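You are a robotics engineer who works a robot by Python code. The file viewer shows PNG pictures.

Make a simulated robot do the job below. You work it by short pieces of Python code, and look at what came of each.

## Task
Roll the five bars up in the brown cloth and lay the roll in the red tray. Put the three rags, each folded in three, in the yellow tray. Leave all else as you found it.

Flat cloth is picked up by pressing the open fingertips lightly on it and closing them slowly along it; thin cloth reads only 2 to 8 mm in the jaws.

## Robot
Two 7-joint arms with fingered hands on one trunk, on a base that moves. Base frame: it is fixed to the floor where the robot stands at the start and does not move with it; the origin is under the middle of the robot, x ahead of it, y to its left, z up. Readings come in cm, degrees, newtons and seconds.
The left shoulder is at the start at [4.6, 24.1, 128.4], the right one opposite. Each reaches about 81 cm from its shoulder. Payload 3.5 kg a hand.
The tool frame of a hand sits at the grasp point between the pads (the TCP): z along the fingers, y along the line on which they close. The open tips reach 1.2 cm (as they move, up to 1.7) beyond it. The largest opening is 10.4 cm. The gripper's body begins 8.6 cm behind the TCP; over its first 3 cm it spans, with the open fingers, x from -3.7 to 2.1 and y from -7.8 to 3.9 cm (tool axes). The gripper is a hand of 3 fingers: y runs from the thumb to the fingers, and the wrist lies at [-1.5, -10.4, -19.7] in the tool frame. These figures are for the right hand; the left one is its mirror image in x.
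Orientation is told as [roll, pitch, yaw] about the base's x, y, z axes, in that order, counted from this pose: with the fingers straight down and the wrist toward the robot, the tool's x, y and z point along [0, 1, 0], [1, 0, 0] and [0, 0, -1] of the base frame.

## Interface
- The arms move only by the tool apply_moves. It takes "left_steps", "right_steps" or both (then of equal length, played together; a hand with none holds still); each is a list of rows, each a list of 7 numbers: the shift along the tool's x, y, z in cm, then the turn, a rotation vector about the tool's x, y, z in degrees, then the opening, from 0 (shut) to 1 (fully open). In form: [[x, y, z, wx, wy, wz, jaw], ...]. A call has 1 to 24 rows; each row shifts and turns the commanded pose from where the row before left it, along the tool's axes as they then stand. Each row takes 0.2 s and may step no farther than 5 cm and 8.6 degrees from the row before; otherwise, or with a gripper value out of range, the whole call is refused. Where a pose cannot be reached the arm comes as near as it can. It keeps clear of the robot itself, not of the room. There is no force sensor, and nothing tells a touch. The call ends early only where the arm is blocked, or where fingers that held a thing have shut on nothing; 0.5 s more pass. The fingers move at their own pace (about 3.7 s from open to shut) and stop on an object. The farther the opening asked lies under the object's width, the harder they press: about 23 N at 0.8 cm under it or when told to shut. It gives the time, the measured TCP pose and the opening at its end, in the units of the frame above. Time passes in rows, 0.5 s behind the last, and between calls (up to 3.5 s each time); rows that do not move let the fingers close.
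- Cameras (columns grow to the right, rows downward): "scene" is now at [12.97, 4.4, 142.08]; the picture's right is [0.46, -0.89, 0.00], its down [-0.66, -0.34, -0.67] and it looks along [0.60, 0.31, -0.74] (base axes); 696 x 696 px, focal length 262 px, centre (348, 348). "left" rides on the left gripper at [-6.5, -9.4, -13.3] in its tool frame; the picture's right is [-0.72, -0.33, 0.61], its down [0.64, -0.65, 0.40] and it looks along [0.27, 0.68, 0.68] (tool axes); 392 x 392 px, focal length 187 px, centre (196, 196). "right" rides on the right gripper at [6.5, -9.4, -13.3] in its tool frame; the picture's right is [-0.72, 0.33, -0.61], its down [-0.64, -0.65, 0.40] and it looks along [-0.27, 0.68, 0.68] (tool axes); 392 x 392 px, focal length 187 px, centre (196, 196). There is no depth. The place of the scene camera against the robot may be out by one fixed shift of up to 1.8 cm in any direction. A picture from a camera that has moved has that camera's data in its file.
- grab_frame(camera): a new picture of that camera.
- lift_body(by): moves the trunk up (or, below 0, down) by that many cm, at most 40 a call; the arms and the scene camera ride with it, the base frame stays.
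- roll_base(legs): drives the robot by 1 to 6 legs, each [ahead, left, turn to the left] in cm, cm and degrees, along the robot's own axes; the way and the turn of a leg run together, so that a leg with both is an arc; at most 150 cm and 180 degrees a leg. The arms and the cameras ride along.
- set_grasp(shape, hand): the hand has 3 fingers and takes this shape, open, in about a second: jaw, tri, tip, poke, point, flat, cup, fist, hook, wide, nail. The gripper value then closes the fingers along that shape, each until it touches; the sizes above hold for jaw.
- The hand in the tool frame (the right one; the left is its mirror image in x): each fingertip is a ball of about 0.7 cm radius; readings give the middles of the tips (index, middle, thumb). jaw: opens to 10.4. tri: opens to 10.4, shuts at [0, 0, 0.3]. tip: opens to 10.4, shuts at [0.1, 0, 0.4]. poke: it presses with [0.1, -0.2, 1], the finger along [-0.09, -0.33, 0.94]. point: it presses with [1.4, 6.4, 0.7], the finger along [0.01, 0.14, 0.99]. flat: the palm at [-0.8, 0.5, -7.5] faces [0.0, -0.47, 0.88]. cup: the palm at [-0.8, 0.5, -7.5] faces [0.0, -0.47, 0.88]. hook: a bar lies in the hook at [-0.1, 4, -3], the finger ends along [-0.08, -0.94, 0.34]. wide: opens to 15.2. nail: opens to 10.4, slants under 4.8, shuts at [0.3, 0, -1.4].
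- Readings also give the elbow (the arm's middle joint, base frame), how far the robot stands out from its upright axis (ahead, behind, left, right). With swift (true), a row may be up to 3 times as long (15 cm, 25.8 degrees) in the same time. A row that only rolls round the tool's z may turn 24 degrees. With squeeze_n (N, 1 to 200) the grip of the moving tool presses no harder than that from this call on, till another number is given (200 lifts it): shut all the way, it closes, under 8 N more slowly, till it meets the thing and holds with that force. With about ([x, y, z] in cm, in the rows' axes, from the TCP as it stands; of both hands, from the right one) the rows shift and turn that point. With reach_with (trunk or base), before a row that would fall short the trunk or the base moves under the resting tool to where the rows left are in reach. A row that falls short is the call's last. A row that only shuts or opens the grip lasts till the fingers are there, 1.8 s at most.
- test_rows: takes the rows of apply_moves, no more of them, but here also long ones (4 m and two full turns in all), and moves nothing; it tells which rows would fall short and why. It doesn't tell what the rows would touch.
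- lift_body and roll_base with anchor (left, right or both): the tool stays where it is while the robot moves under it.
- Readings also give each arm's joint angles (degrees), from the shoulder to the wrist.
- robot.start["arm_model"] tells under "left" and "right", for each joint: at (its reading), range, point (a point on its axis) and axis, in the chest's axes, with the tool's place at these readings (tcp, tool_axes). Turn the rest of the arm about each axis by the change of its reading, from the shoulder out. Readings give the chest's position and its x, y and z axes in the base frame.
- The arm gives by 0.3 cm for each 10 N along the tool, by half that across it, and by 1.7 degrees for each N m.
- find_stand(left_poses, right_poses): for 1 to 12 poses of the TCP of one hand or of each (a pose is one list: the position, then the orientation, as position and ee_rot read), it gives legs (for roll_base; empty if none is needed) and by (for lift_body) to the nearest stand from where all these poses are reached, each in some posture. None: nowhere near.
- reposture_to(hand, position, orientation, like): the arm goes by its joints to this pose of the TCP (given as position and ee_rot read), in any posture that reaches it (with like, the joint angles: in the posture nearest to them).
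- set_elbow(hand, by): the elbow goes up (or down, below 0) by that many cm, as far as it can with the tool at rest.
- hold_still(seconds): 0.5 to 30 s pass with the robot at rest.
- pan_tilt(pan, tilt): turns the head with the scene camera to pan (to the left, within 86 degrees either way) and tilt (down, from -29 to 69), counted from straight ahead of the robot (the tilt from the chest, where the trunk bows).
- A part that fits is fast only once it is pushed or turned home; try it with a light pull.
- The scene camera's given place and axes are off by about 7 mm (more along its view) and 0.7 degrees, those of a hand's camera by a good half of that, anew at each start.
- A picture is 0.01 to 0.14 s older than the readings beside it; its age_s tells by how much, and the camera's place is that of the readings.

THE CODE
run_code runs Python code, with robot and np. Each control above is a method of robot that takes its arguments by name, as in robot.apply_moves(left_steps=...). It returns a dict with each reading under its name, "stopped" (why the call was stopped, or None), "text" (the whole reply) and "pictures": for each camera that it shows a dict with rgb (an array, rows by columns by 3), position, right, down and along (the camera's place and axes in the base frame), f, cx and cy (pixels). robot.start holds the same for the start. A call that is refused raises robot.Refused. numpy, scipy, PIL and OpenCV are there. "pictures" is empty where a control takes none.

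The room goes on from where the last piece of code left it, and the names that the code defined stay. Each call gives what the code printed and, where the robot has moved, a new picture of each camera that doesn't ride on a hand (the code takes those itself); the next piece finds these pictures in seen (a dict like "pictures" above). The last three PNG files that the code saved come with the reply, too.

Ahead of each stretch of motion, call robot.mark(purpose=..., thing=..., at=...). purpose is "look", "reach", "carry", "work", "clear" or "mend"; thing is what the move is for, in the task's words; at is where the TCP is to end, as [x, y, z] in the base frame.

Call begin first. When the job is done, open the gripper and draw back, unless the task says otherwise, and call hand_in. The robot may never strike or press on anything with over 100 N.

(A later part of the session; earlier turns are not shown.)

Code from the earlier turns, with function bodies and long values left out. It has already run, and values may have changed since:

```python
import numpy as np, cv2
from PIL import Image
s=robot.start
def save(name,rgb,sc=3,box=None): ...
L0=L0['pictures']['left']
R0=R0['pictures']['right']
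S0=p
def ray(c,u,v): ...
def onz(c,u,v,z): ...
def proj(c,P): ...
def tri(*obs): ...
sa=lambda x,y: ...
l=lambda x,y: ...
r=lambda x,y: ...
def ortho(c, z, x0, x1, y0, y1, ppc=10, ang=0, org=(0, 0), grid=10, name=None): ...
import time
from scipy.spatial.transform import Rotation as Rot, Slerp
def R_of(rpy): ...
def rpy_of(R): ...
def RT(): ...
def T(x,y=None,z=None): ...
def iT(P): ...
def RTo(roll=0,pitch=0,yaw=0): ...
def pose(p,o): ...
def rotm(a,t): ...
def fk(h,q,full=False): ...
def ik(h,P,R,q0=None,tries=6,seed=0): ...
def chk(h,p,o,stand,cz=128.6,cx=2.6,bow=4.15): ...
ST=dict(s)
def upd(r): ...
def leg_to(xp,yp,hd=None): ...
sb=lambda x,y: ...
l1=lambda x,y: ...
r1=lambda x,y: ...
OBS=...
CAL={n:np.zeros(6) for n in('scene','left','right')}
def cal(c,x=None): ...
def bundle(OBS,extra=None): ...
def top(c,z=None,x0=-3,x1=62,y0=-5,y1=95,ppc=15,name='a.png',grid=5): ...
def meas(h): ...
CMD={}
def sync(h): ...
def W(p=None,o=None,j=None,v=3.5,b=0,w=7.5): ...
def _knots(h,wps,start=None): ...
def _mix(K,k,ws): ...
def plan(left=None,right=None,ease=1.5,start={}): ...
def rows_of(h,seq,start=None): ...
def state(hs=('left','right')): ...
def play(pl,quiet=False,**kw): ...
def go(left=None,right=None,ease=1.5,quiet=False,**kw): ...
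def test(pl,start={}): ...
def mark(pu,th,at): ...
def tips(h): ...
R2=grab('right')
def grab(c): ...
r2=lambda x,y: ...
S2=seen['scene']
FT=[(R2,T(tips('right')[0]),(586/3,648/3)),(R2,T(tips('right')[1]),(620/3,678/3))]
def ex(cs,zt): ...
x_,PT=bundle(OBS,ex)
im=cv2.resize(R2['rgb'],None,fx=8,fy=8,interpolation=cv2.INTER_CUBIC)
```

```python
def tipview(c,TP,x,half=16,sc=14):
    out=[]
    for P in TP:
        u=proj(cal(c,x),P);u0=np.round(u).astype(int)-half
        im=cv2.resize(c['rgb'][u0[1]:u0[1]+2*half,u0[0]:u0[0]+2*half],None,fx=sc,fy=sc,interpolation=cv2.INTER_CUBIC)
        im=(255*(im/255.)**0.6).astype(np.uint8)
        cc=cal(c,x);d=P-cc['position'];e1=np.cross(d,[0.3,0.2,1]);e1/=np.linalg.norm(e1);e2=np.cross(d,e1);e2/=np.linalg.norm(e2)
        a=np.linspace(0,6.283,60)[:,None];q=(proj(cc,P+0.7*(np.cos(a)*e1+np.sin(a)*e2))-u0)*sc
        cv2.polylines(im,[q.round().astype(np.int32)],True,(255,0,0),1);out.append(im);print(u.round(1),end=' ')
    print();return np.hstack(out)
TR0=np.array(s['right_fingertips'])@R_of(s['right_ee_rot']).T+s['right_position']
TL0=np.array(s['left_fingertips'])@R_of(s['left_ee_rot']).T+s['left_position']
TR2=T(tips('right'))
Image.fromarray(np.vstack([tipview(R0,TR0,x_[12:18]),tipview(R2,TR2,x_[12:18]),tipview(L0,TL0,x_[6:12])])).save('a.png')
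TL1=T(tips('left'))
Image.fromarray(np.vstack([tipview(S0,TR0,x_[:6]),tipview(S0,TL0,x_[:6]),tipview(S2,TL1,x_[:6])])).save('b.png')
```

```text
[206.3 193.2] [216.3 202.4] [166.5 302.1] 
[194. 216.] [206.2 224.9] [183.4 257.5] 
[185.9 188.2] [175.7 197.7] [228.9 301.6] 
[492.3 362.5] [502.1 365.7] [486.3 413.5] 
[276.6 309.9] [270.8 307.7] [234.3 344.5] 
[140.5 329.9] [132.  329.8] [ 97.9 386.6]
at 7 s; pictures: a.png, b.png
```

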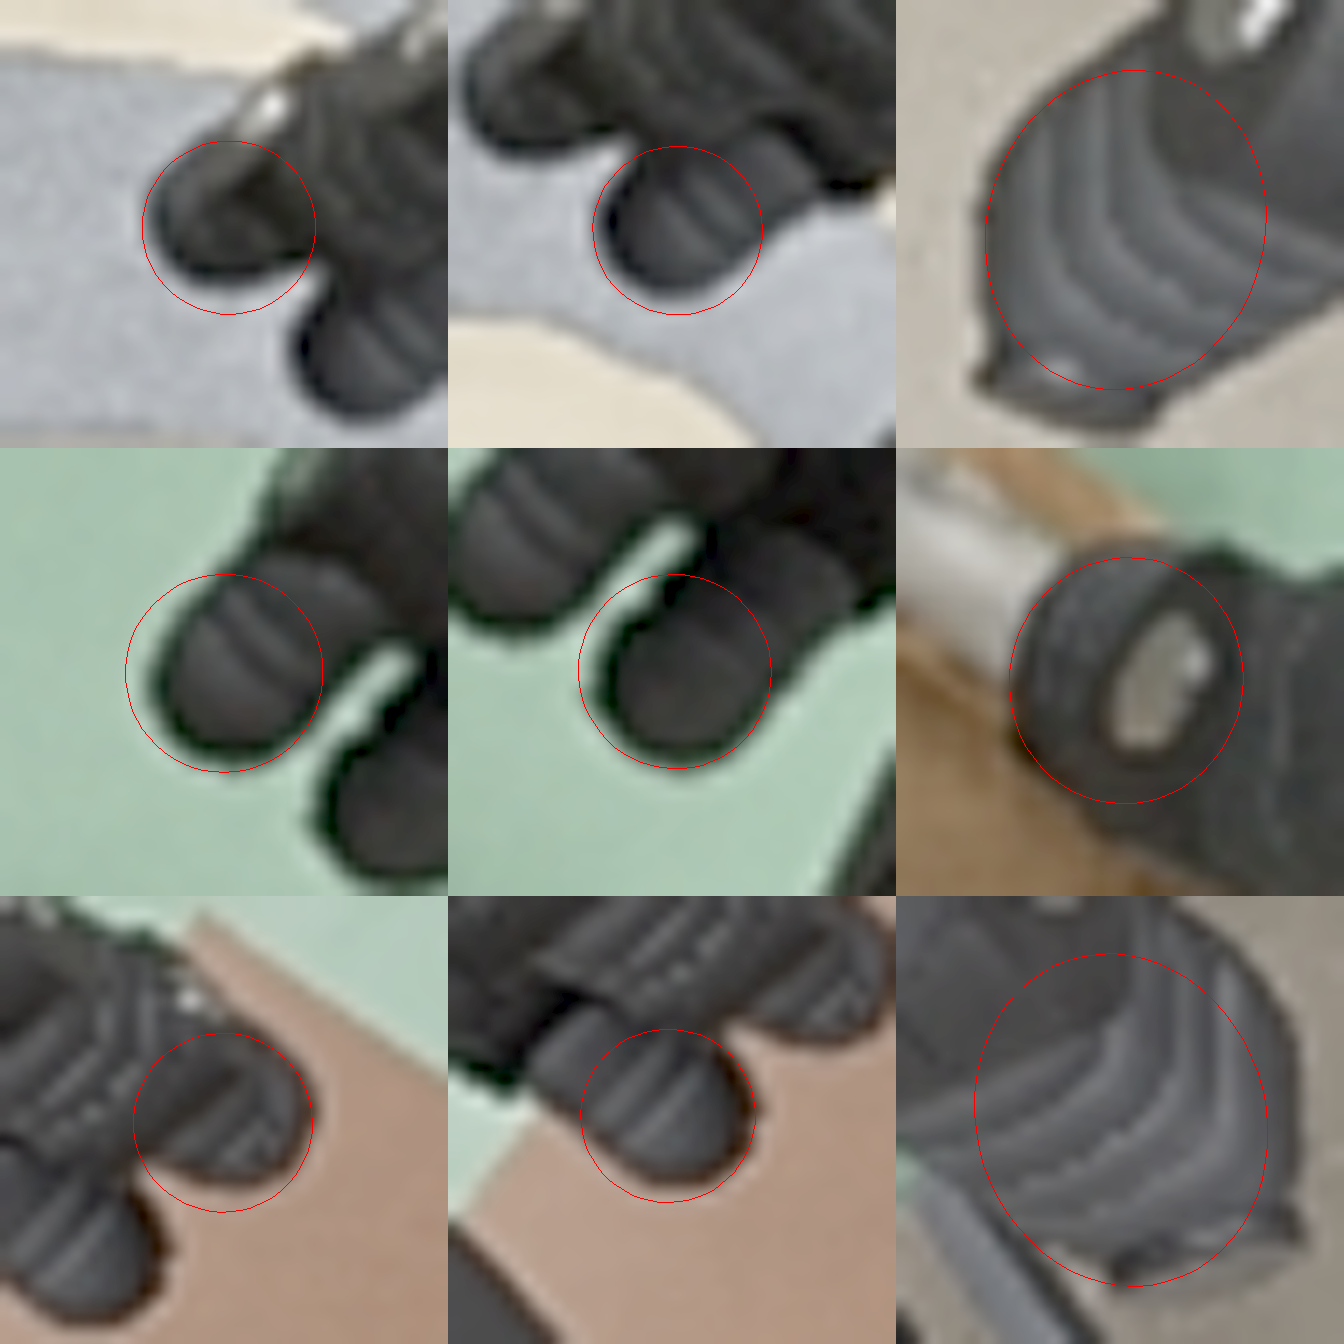

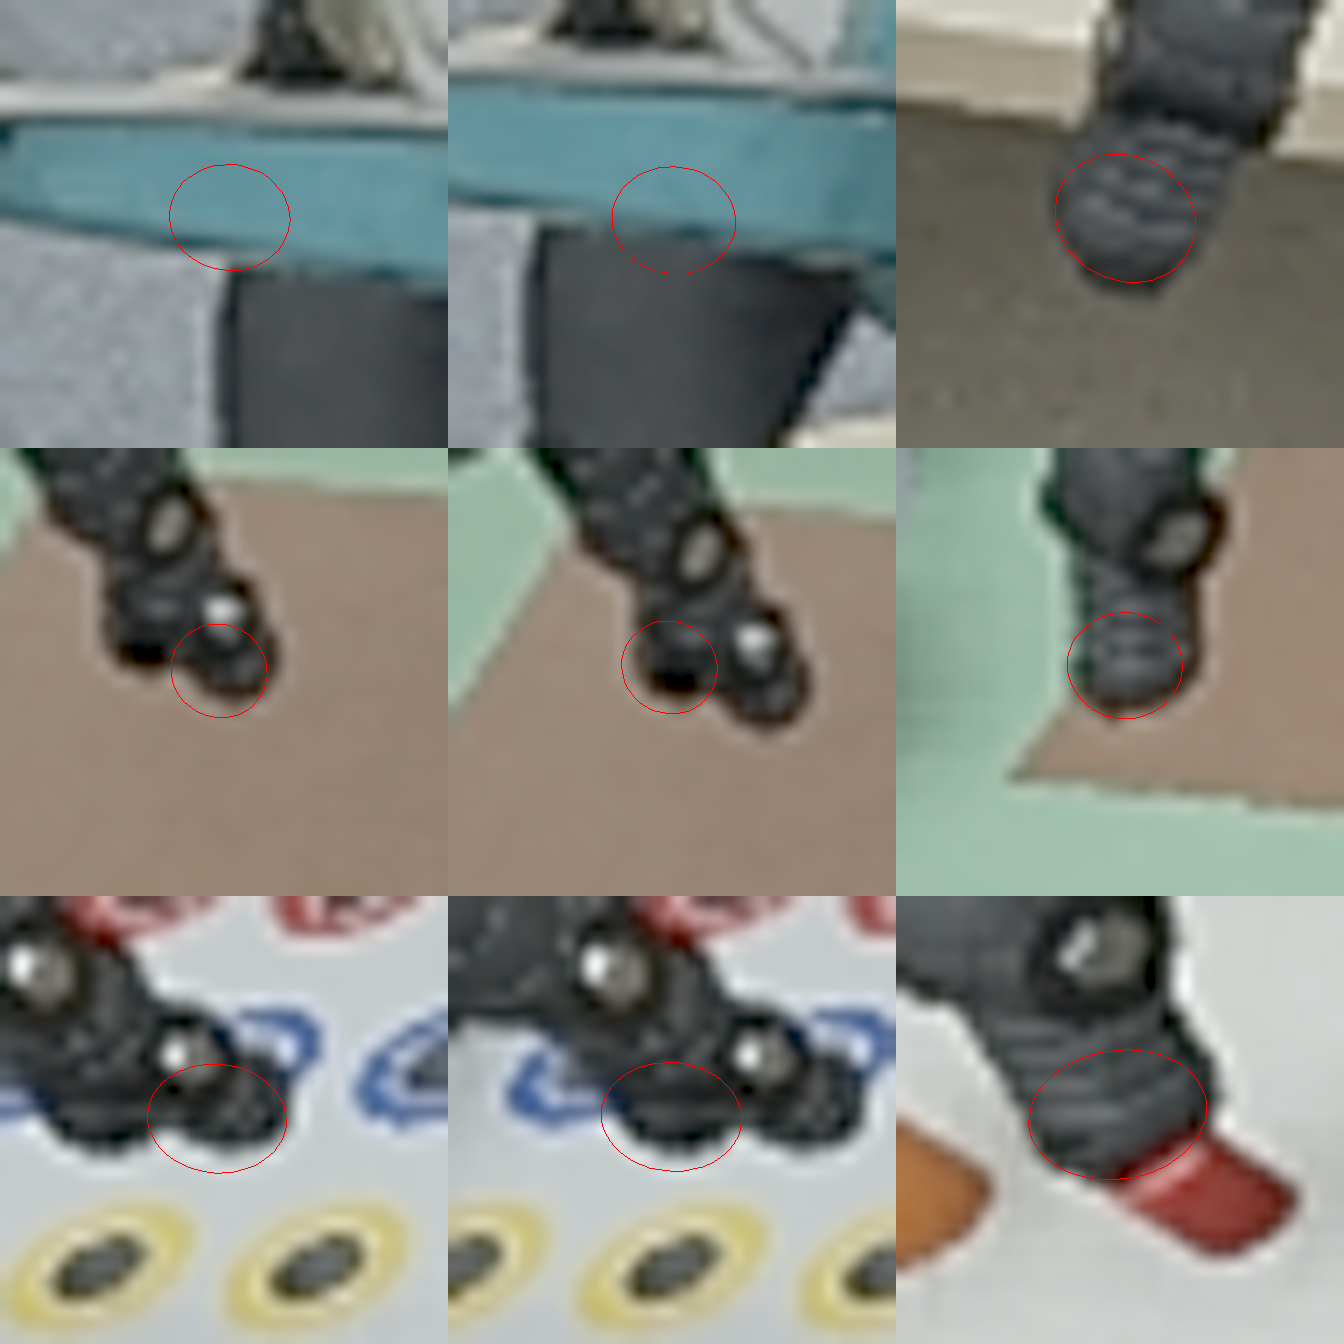

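```python
FT=[(S0,TL0[0],(277.5,309.2)),(S0,TL0[1],(271.3,307.0)),(S0,TL0[2],(234.6,343.8)),(S0,TR0[2],(486.5,413.7)),(S2,TL1[0],(141.7,329.0)),(S2,TL1[1],(132.4,328.9)),(S2,TL1[2],(98.2,386.3)),
(R0,TR0[0],(206.3,192.3)),(R0,TR0[1],(216.4,201.9)),(R0,TR0[2],(167,302.4)),(R2,TR2[0],(194.8,216.3)),(R2,TR2[1],(206.6,225.2)),(L0,TL0[0],(186.8,187.3)),(L0,TL0[1],(176.4,197.2)),(L0,TL0[2],(230.1,301.1))]
def ex(cs,zt):
    res=[]
    for c,P,uv in FT: res+=list((proj(cal(c,cs[c['name']]),P)-uv)/0.7)
    return res
x_,PT=bundle(OBS,ex)
for n in PT: print(n,iT(PT[n]).round(2))
CAL['scene'],CAL['left'],CAL['right']=x_[0:6],x_[6:12],x_[12:18];ZT=float(x_[18])
zb=np.mean([PT[n][2] for n in PT if n[0]=='b']);print(zb)
```

```text
rms 0.64 zt 83.74 +- 0.1
[[ 1.49 -0.51 -1.58  0.01 -0.92 -0.11]
 [ 0.15  0.01  0.75 -0.53 -0.02  0.38]
 [-0.36 -0.21  0.19 -0.04  0.08 -0.23]]
tab_nr [ 0.86 -0.48 83.75]
tab_nl [ 0.89 90.02 83.71]
tab_fl [59.3  89.62 83.74]
c_nr [ 4.66 36.35 83.91]
c_nl [ 4.77 61.41 83.85]
c_fr [34.38 36.15 83.89]
c_fl [34.75 61.05 83.87]
y_fl [58.07 69.1  88.3 ]
y_fr [58.41 36.76 88.08]
y_nl [44.36 69.44 88.1 ]
y_nr [44.64 36.31 87.8 ]
sock1 [23.07 -7.36 83.91]
sock2 [10.41 -6.31 83.9 ]
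b1n [ 5.49 22.09 86.51]
b5n [ 5.53  3.74 86.48]
b3n [ 5.53 13.04 86.56]
b1f [22.07 22.24 86.42]
b5f [22.16  3.84 86.38]
b3f [22.2  13.07 86.42]
b2f [22.26 17.69 86.51]
b2n [ 5.76 17.55 86.53]
86.47672178880401
at 7 s; pictures: none, as the robot has not moved
```

```python
def hold(h,j,n=1,**kw):
    hs=[h] if isinstance(h,str) else h
    return play({k:[(CMD[k][0],CMD[k][1],j)]*n for k in hs},**kw)
BAR=[(13.8,22.15),(14.0,17.6),(13.85,13.05),(14.05,8.45),(13.85,3.85)]
go(right=[W([*BAR[0],86.95],v=1.6)])
hold('right',0,1,squeeze_n=15);print(ST['right_fingertips'])
G1=grab('right');save('a.png',G1['rgb'])
```

```text
rows 5 clock 8.8 wall 0
  right [13.81 22.15 86.93] [ 0.  -0.1 90. ] grip 2.92 dP [ 0.01 -0.   -0.02] dR 0.1 q [ 60  50 -81  86 106 -53 -71] elb [ -7.  -2. 117.]
rows 1 clock 10.6 wall 1
  right [13.78 22.18 86.97] [ 0.1 -0.1 90.1] grip 0.78 dP [-0.02  0.03  0.02] dR 0.2 q [ 60  50 -81  86 106 -53 -71] elb [ -7.  -2. 117.]
[[0.51, 0.87, 0.39], [-1.3, 0.99, 0.41], [-0.05, -1.49, 0.3]]
at 11 s; pictures: scene, a.png
```

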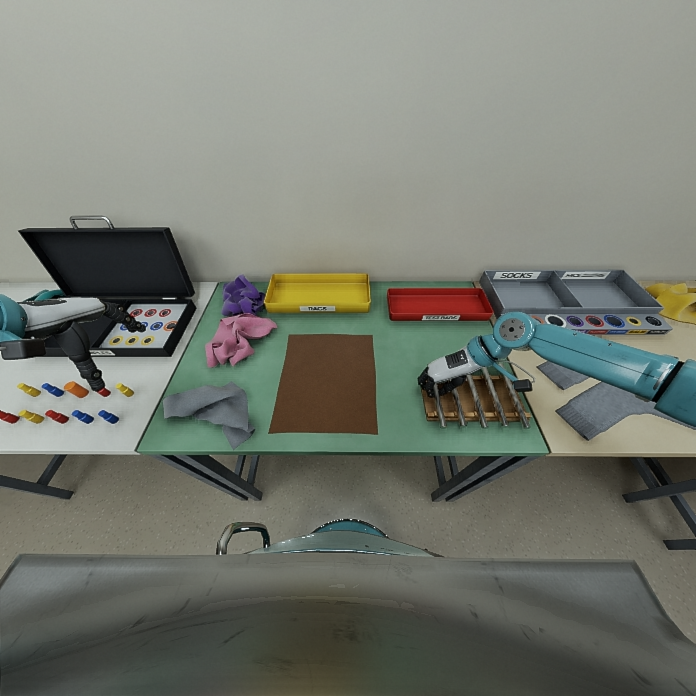

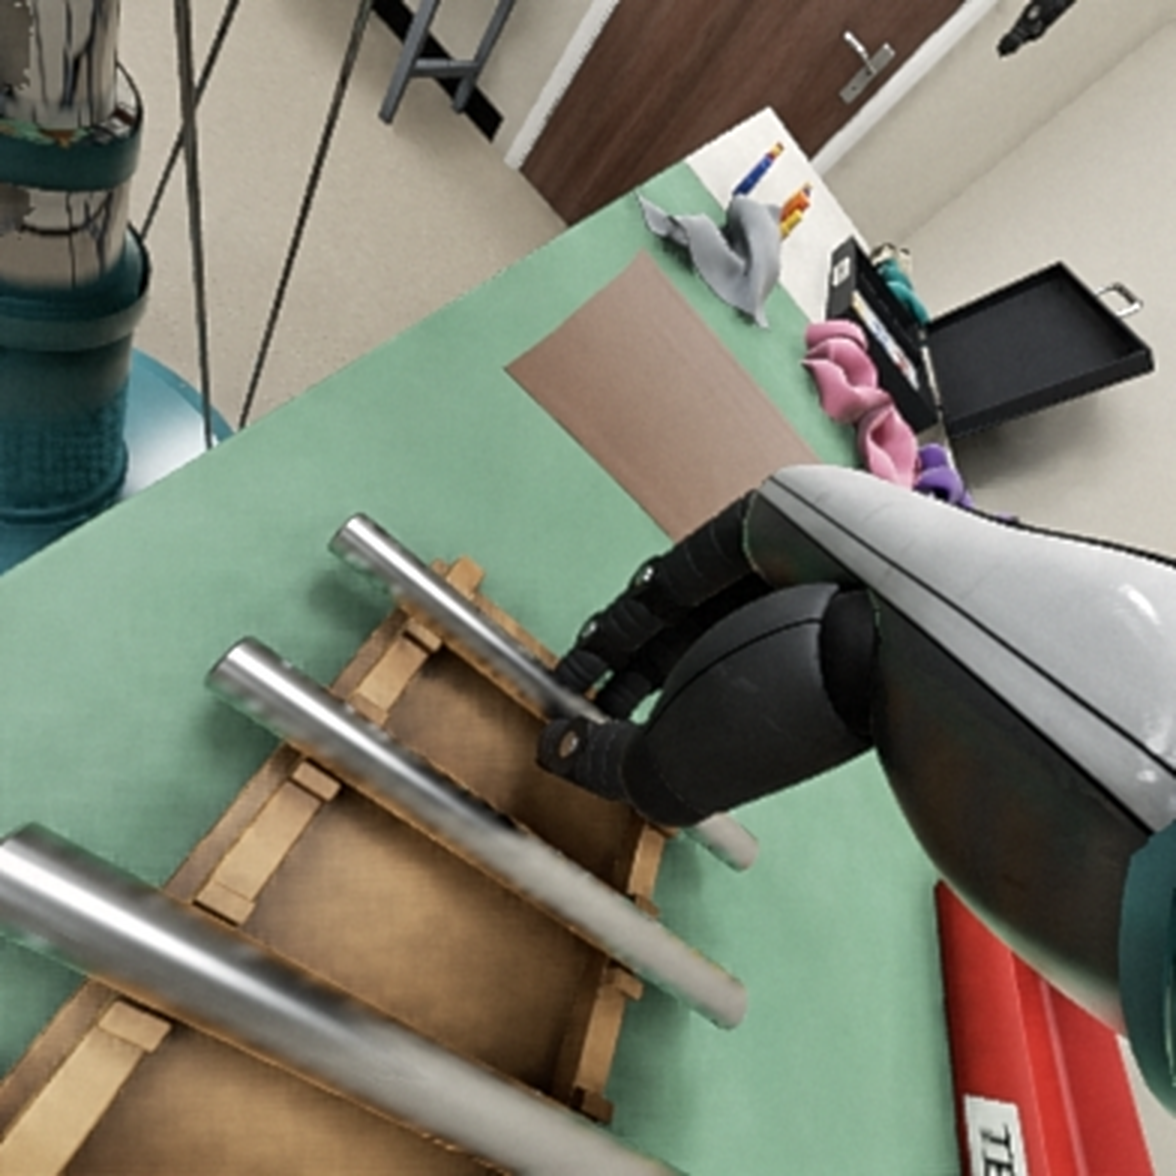

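```python
g1=lambda x,y:(cal(G1),x/3,y/3);r2c=lambda x,y:(cal(R2),x/3,y/3)
for nm,a,b in [('b1n',(300,594),(345,533)),('b1f',(651,853),(745,853)),('b2n',(195,712),(228,664)),('b2f',(624,985),(731,1007)),('cnr',(459,424),(504,369))]:
    P,e=tri(r2c(*a),g1(*b));print(nm,iT(P).round(2),e,iT(onz(*g1(*b),86.48)).round(2))
mark('carry','first bar',[13.3,48.8,85.0])
go(right=[W([13.8,22.15,91.5],v=1.8,b=2.5),W([13.4,48.8,90],[0,0,0],b=2,v=3),W([13.4,48.8,86.3],v=1.8)])
G2=grab('right');save('a.png',G2['rgb']);print(ST['right_fingertips'])
```

```text
b1n [ 5.41 22.29 86.08] [0.01, 0.01] [ 5.45 22.02 86.48]
b1f [21.87 22.07 86.63] [0.1, 0.1] [22.09 22.08 86.48]
b2n [ 5.8  17.47 86.81] [0.01, 0.01] [ 5.77 17.58 86.48]
b2f [21.95 17.51 86.87] [0.05, 0.05] [22.4  17.6  86.48]
cnr [ 4.63 36.59 83.72] [0.0, 0.0] [ 5.04 32.59 86.48]
rows 18 clock 14.6 wall 2
  right [13.38 48.84 86.23] [ 0.   0.1 -0.1] grip 0.74 dP [-0.02  0.04 -0.07] dR 0.1 q [ 46   4 -80  90   6 -86  79] elb [ -4.  20. 106.]
[[0.51, 0.87, 0.39], [-1.12, 0.96, 0.33], [-0.05, -1.49, 0.3]]
at 15 s; pictures: scene, a.png
```

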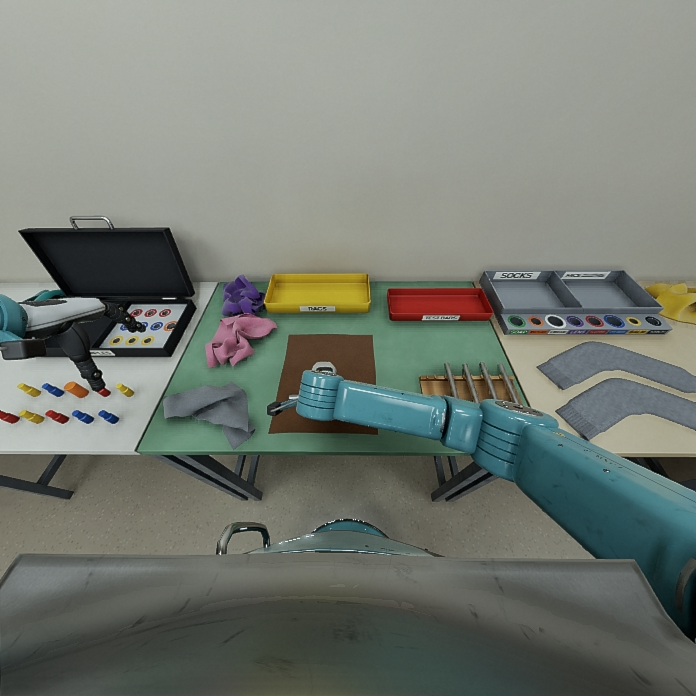

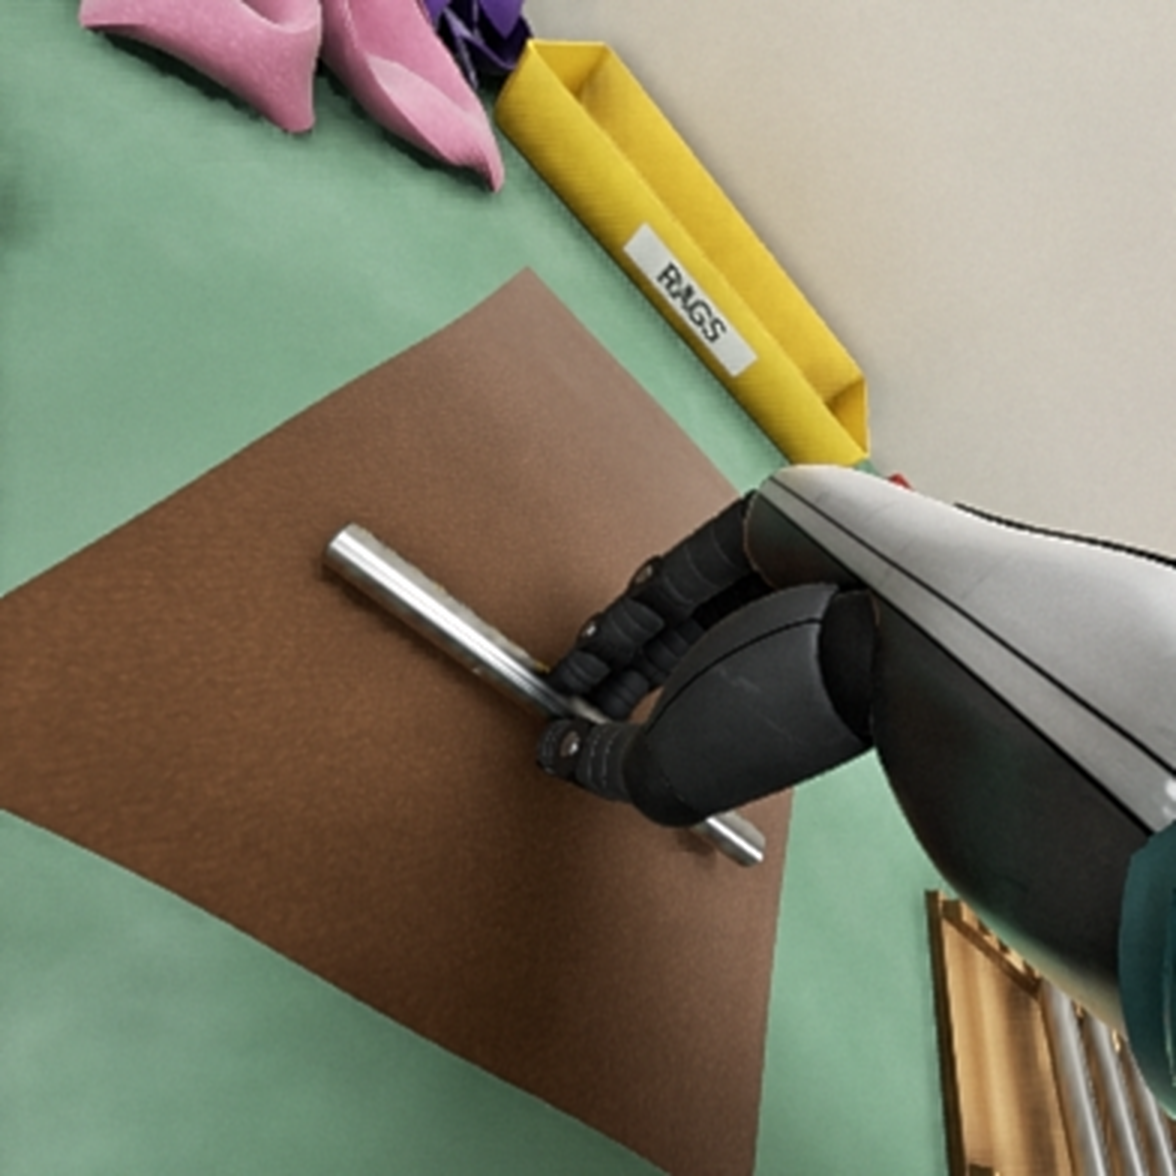

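```python
def zo(c,x,y,z,sc=3): return iT(onz(cal(c),x/sc,y/sc,z)).round(2)
zbar=meas('right')[0][2]-0.47
a=zo(G2,341,546,zbar);b=zo(G2,751,848,zbar);print(a,b,np.degrees(np.arctan2(b[0]-a[0],a[1]-b[1])),np.linalg.norm(a-b))
print(zo(G2,528,267,ZT+.15),zo(G2,0,810,ZT+.15),zo(G2,660,1176,ZT+.15))
top(G2,zbar,2,26,34,64,35,'b.png',1);
G2L=grab('left');save('a.png',G2L['rgb'])
```

```text
[12.81 57.13 85.76] [13.57 40.37 85.76] 2.5963593466711545 16.7772226545397
[34.66 60.95 83.89] [ 5.   58.11 83.89] [ 4.77 40.04 83.89]
at 15 s; pictures: b.png, a.png
```

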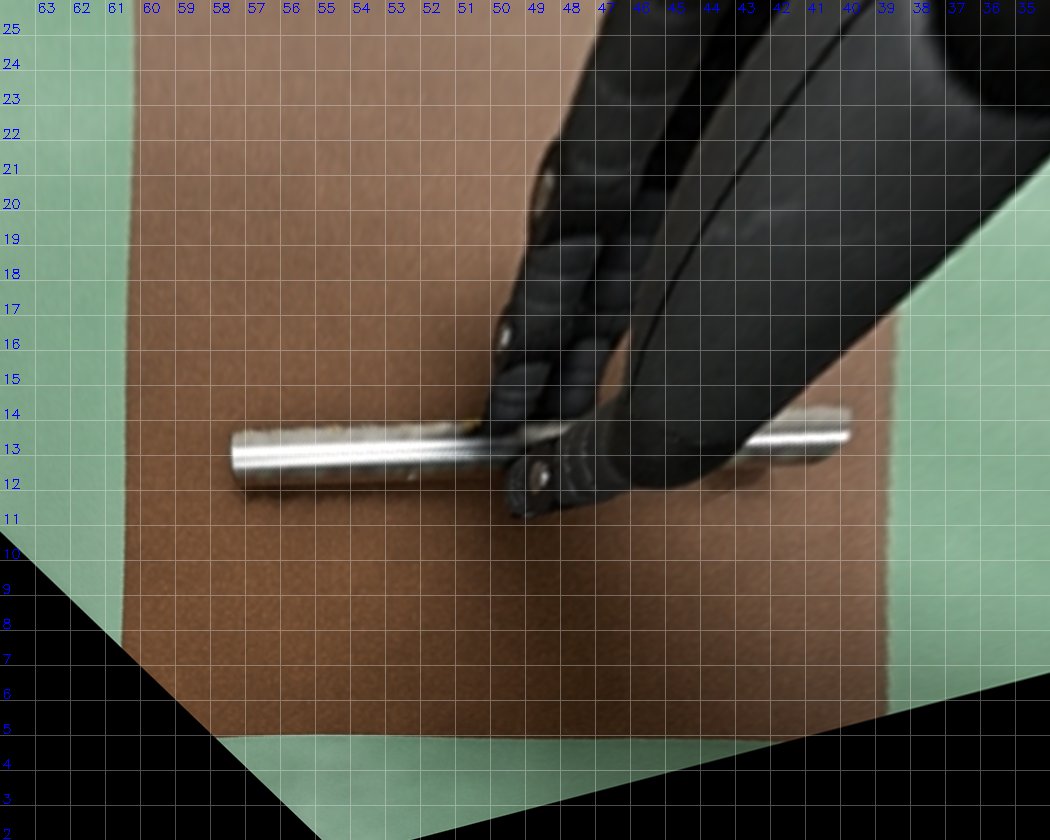

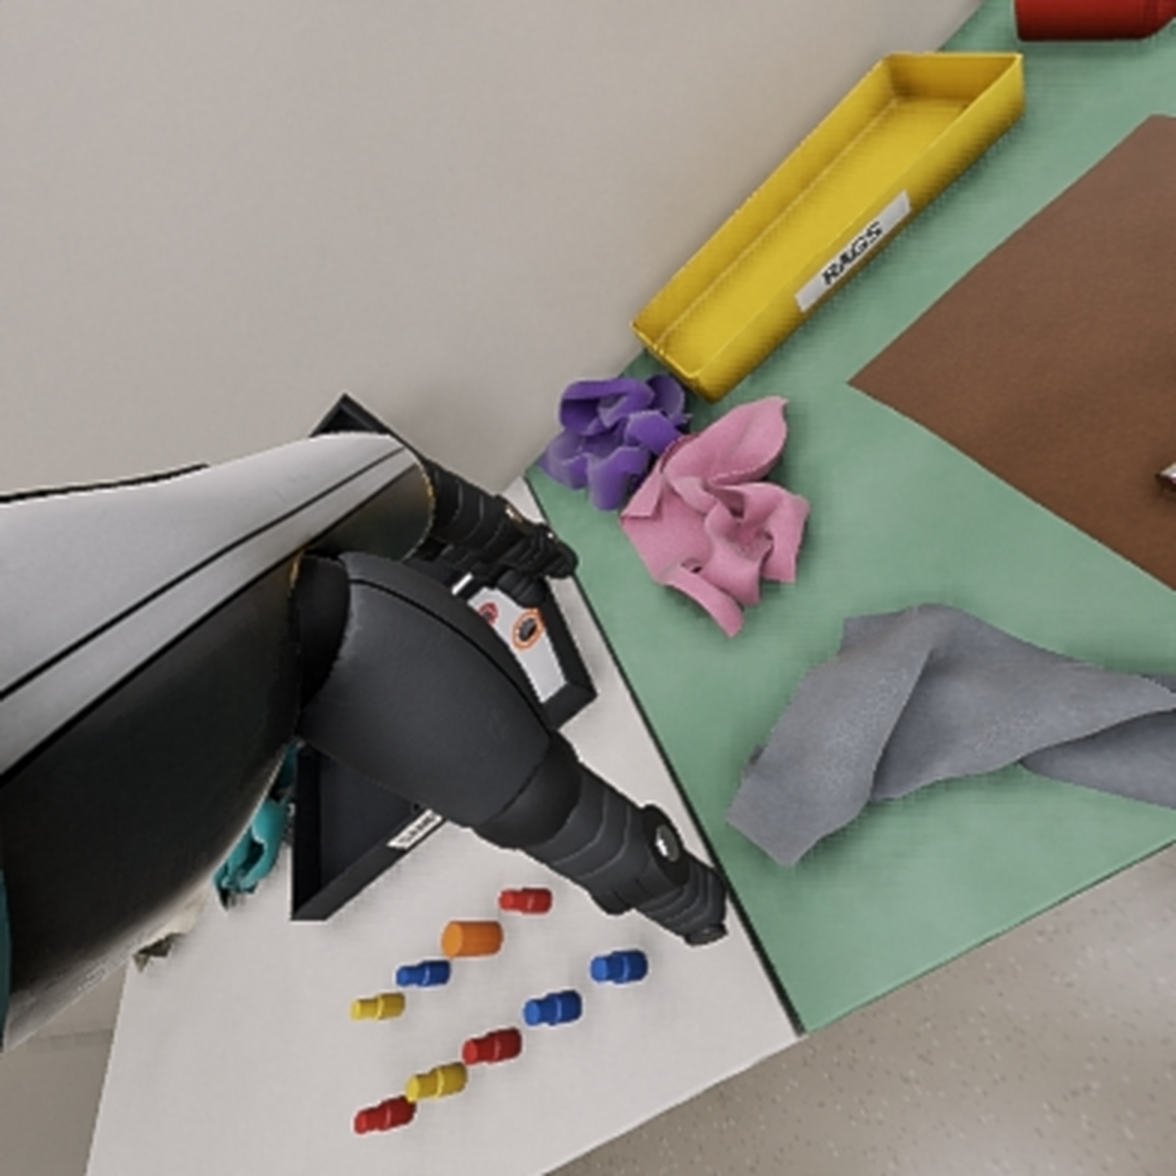

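```python
go(right=[W([13.4,48.85,84.85],[0,0,-2.8],v=0.6)]);print(ST['right_fingertips'],ST['right_position'])
G3=grab('right');save('a.png',G3['rgb'])
```

```text
rows 4 clock 15.7 wall 1
  right [13.49 48.95 85.23] [ 0.2 -0.3 -2.7] grip 0.7 dP [0.09 0.1  0.38] dR 0.4 q [ 45   3 -80  87   4 -86  82] elb [ -5.  21. 106.]
[[0.44, 0.87, 0.41], [-1.12, 0.91, 0.37], [-0.05, -1.32, 0.31]] [54.22, 51.65, 85.23]
at 16 s; pictures: scene, a.png
```

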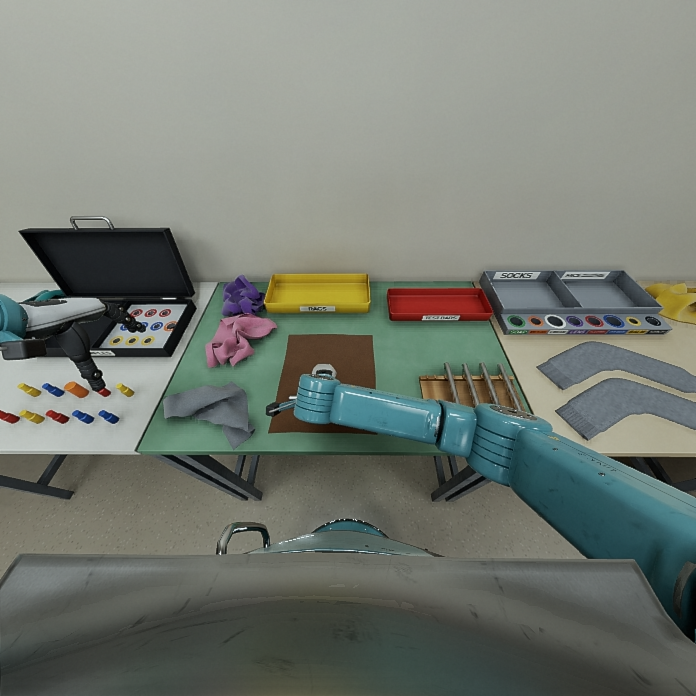

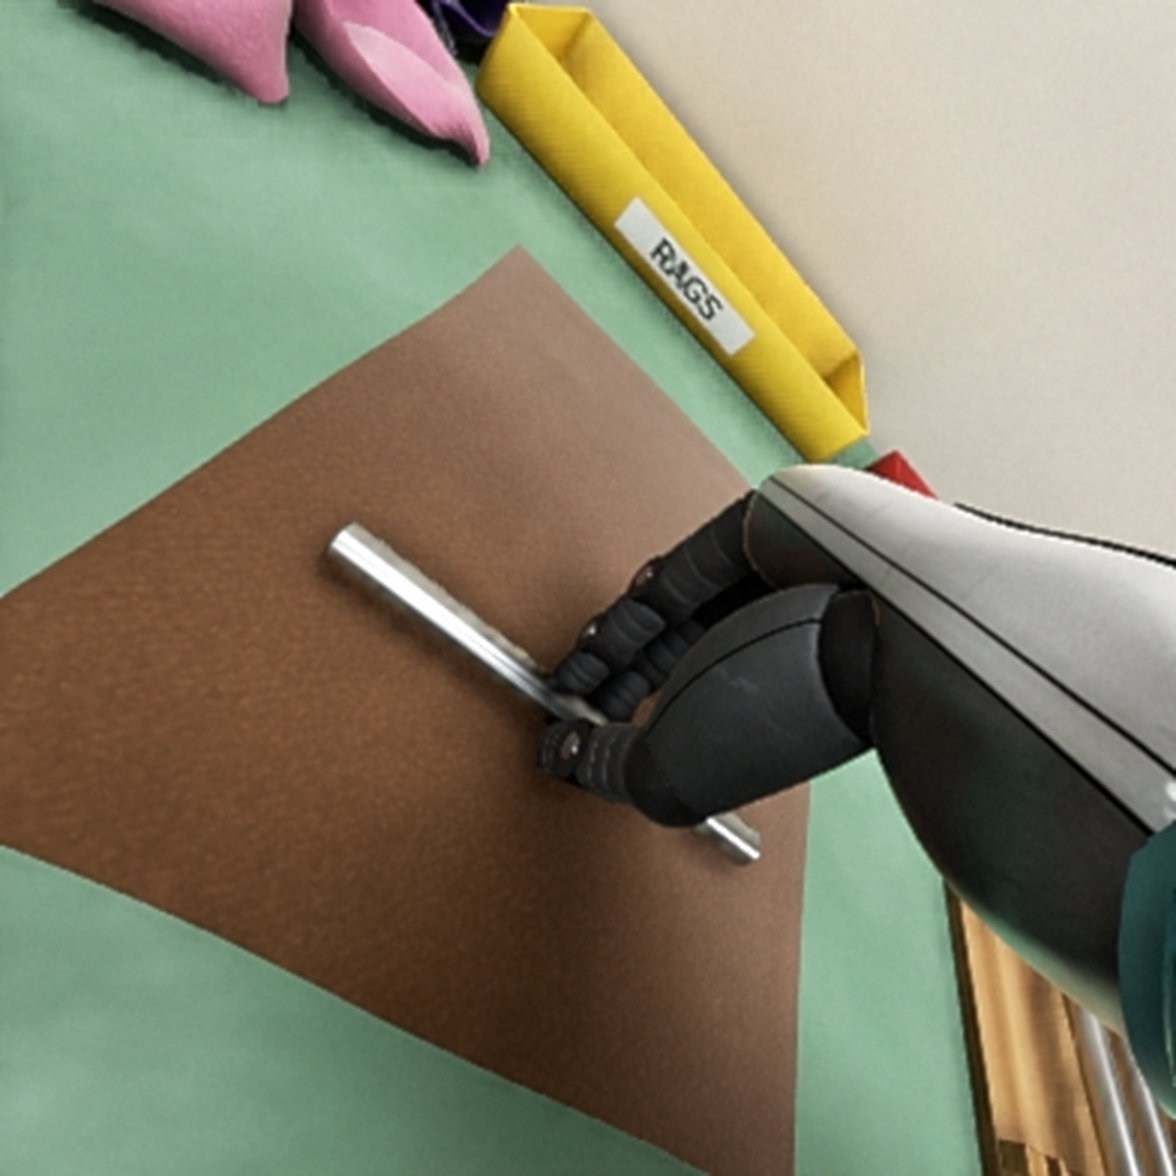

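```python
def cat(*pls):
    return {h:sum([p_[h] for p_ in pls],[]) for h in pls[0]}
def chain(*stages,ease=1.5):
    st={};out=None
    for sg in stages:
        if 'n' in sg:   # rest rows with an opening
            pl={h:[(*(st.get(h) or CMD[h])[:2],sg[h] if sg[h] is not None else (st.get(h) or CMD[h])[2])]*sg['n'] for h in('left','right') if h in sg}
        else: pl=plan(sg.get('left'),sg.get('right'),sg.get('ease',ease),st)
        for h in pl: st[h]=list(pl[h][-1])
        out=pl if out is None else cat(out,pl)
    return out
mark('clear','first bar',[13.4,48.85,90])
P_,R_,_=CMD['right']
play({'right':[(P_+[0,0,.45],R_,0)]+[(P_+[0,0,.5],R_,2.2)]*4},quiet=True)
mark('reach','second bar',[*BAR[1],86.95])
go(right=[W([13.4,48.85,91],j=2.6,v=2,b=3),W([14.0,17.65,92],[0,0,90],3.0,b=2,v=3.5),W([14.0,17.65,86.95],v=1.5)])
S3=grab('scene');top(S3,ZT+.9,0,38,0,66,22,'a.png',2);G4=grab('right');save('b.png',G4['rgb'])
```

```text
rows 20 clock 21.7 wall 1
  right [14.   17.64 86.99] [ 0.1 -0.2 90. ] grip 2.96 dP [ 0.   -0.01  0.04] dR 0.2 q [ 59  54 -80  82 112 -56 -80] elb [ -8.  -3. 117.]
at 22 s; pictures: scene, a.png, b.png
```

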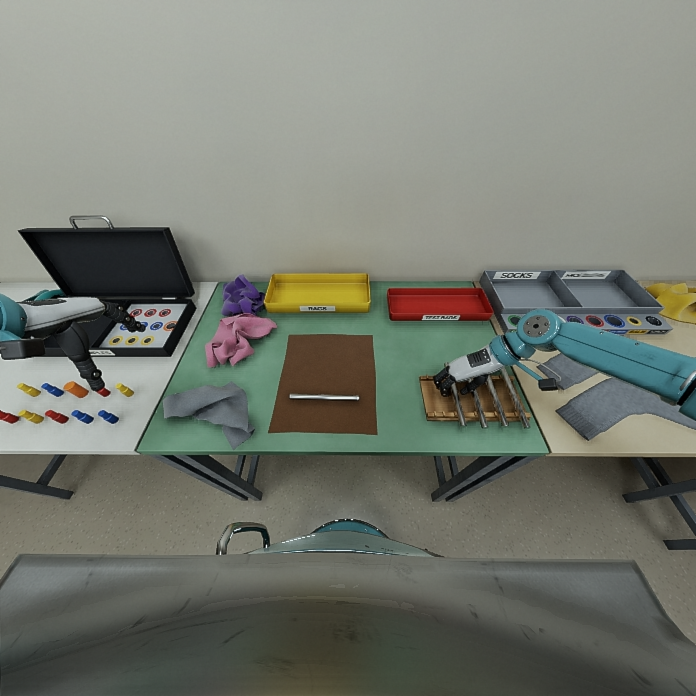

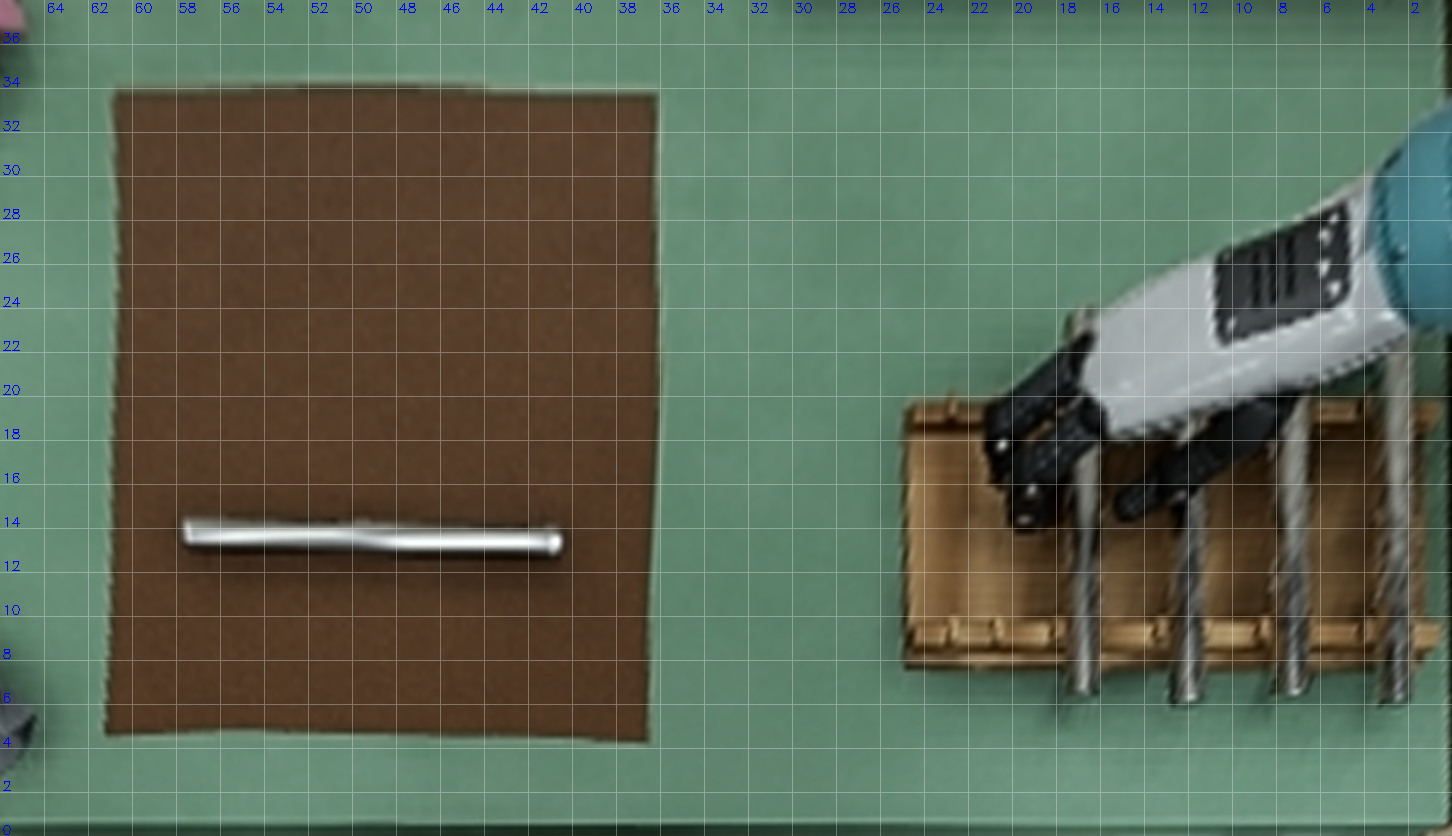

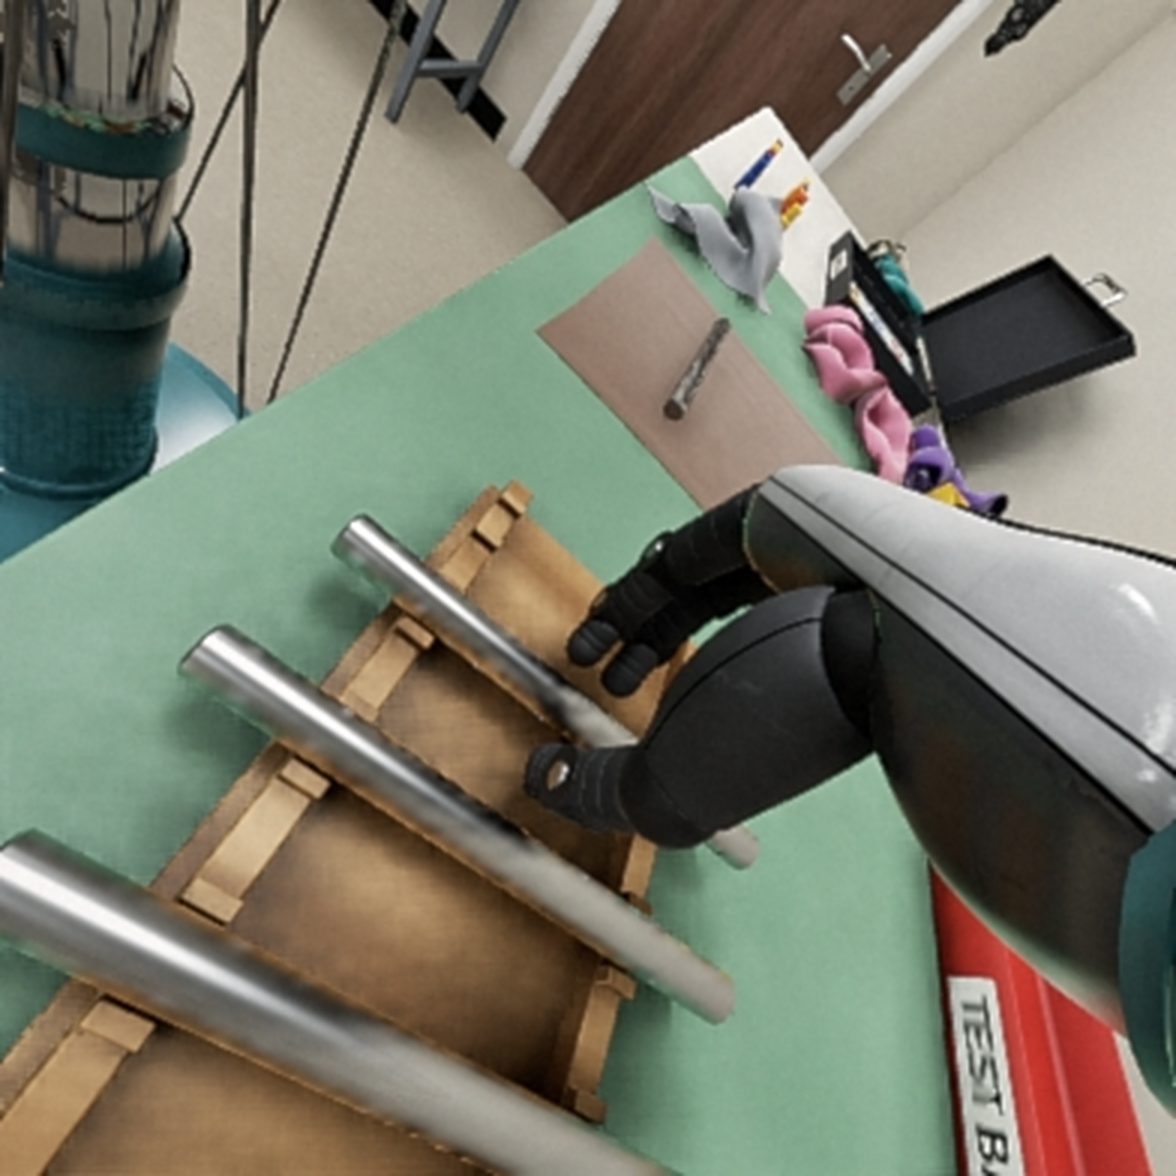

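```python
hold('right',0,1,squeeze_n=15,quiet=True);print(ST['right_fingertips'],ST['right_grip_width'])
BT=np.array([0,-0.2,0.47])
def tcp_for(bar,o): return np.array(bar)-R_of(o)@BT
o=[0,30,-3.5]
mark('carry','second bar',tcp_for([14.95,48.9,85.45],o))
go(right=[W([14.0,17.65,91.5],v=1.8,b=2.5),W(tcp_for([15,48.9,90],o),o,b=2,v=3),W(tcp_for([15,48.9,86.6],o),v=1.5)])
G5=grab('right');save('a.png',G5['rgb']);print(ST['right_fingertips'])
top(G5,86.6,6,22,36,62,40,'b.png',1);top(G5,84.8,6,22,36,62,40,'c.png',1);
```

```text
[[0.61, 0.97, 0.38], [-1.1, 0.96, 0.45], [0.06, -1.26, 0.16]] 1.01
rows 19 clock 27.4 wall 2
  right [15.37 48.94 86.91] [-0.  29.9 -3.6] grip 0.97 dP [-0.04  0.07  0.  ] dR 0.1 q [ 69  -2 -91  61  61 -76  70] elb [  2.  24. 116.]
[[0.61, 0.97, 0.38], [-1.1, 0.96, 0.45], [0.06, -1.26, 0.16]]
at 27 s; pictures: scene, a.png, b.png, c.png
```

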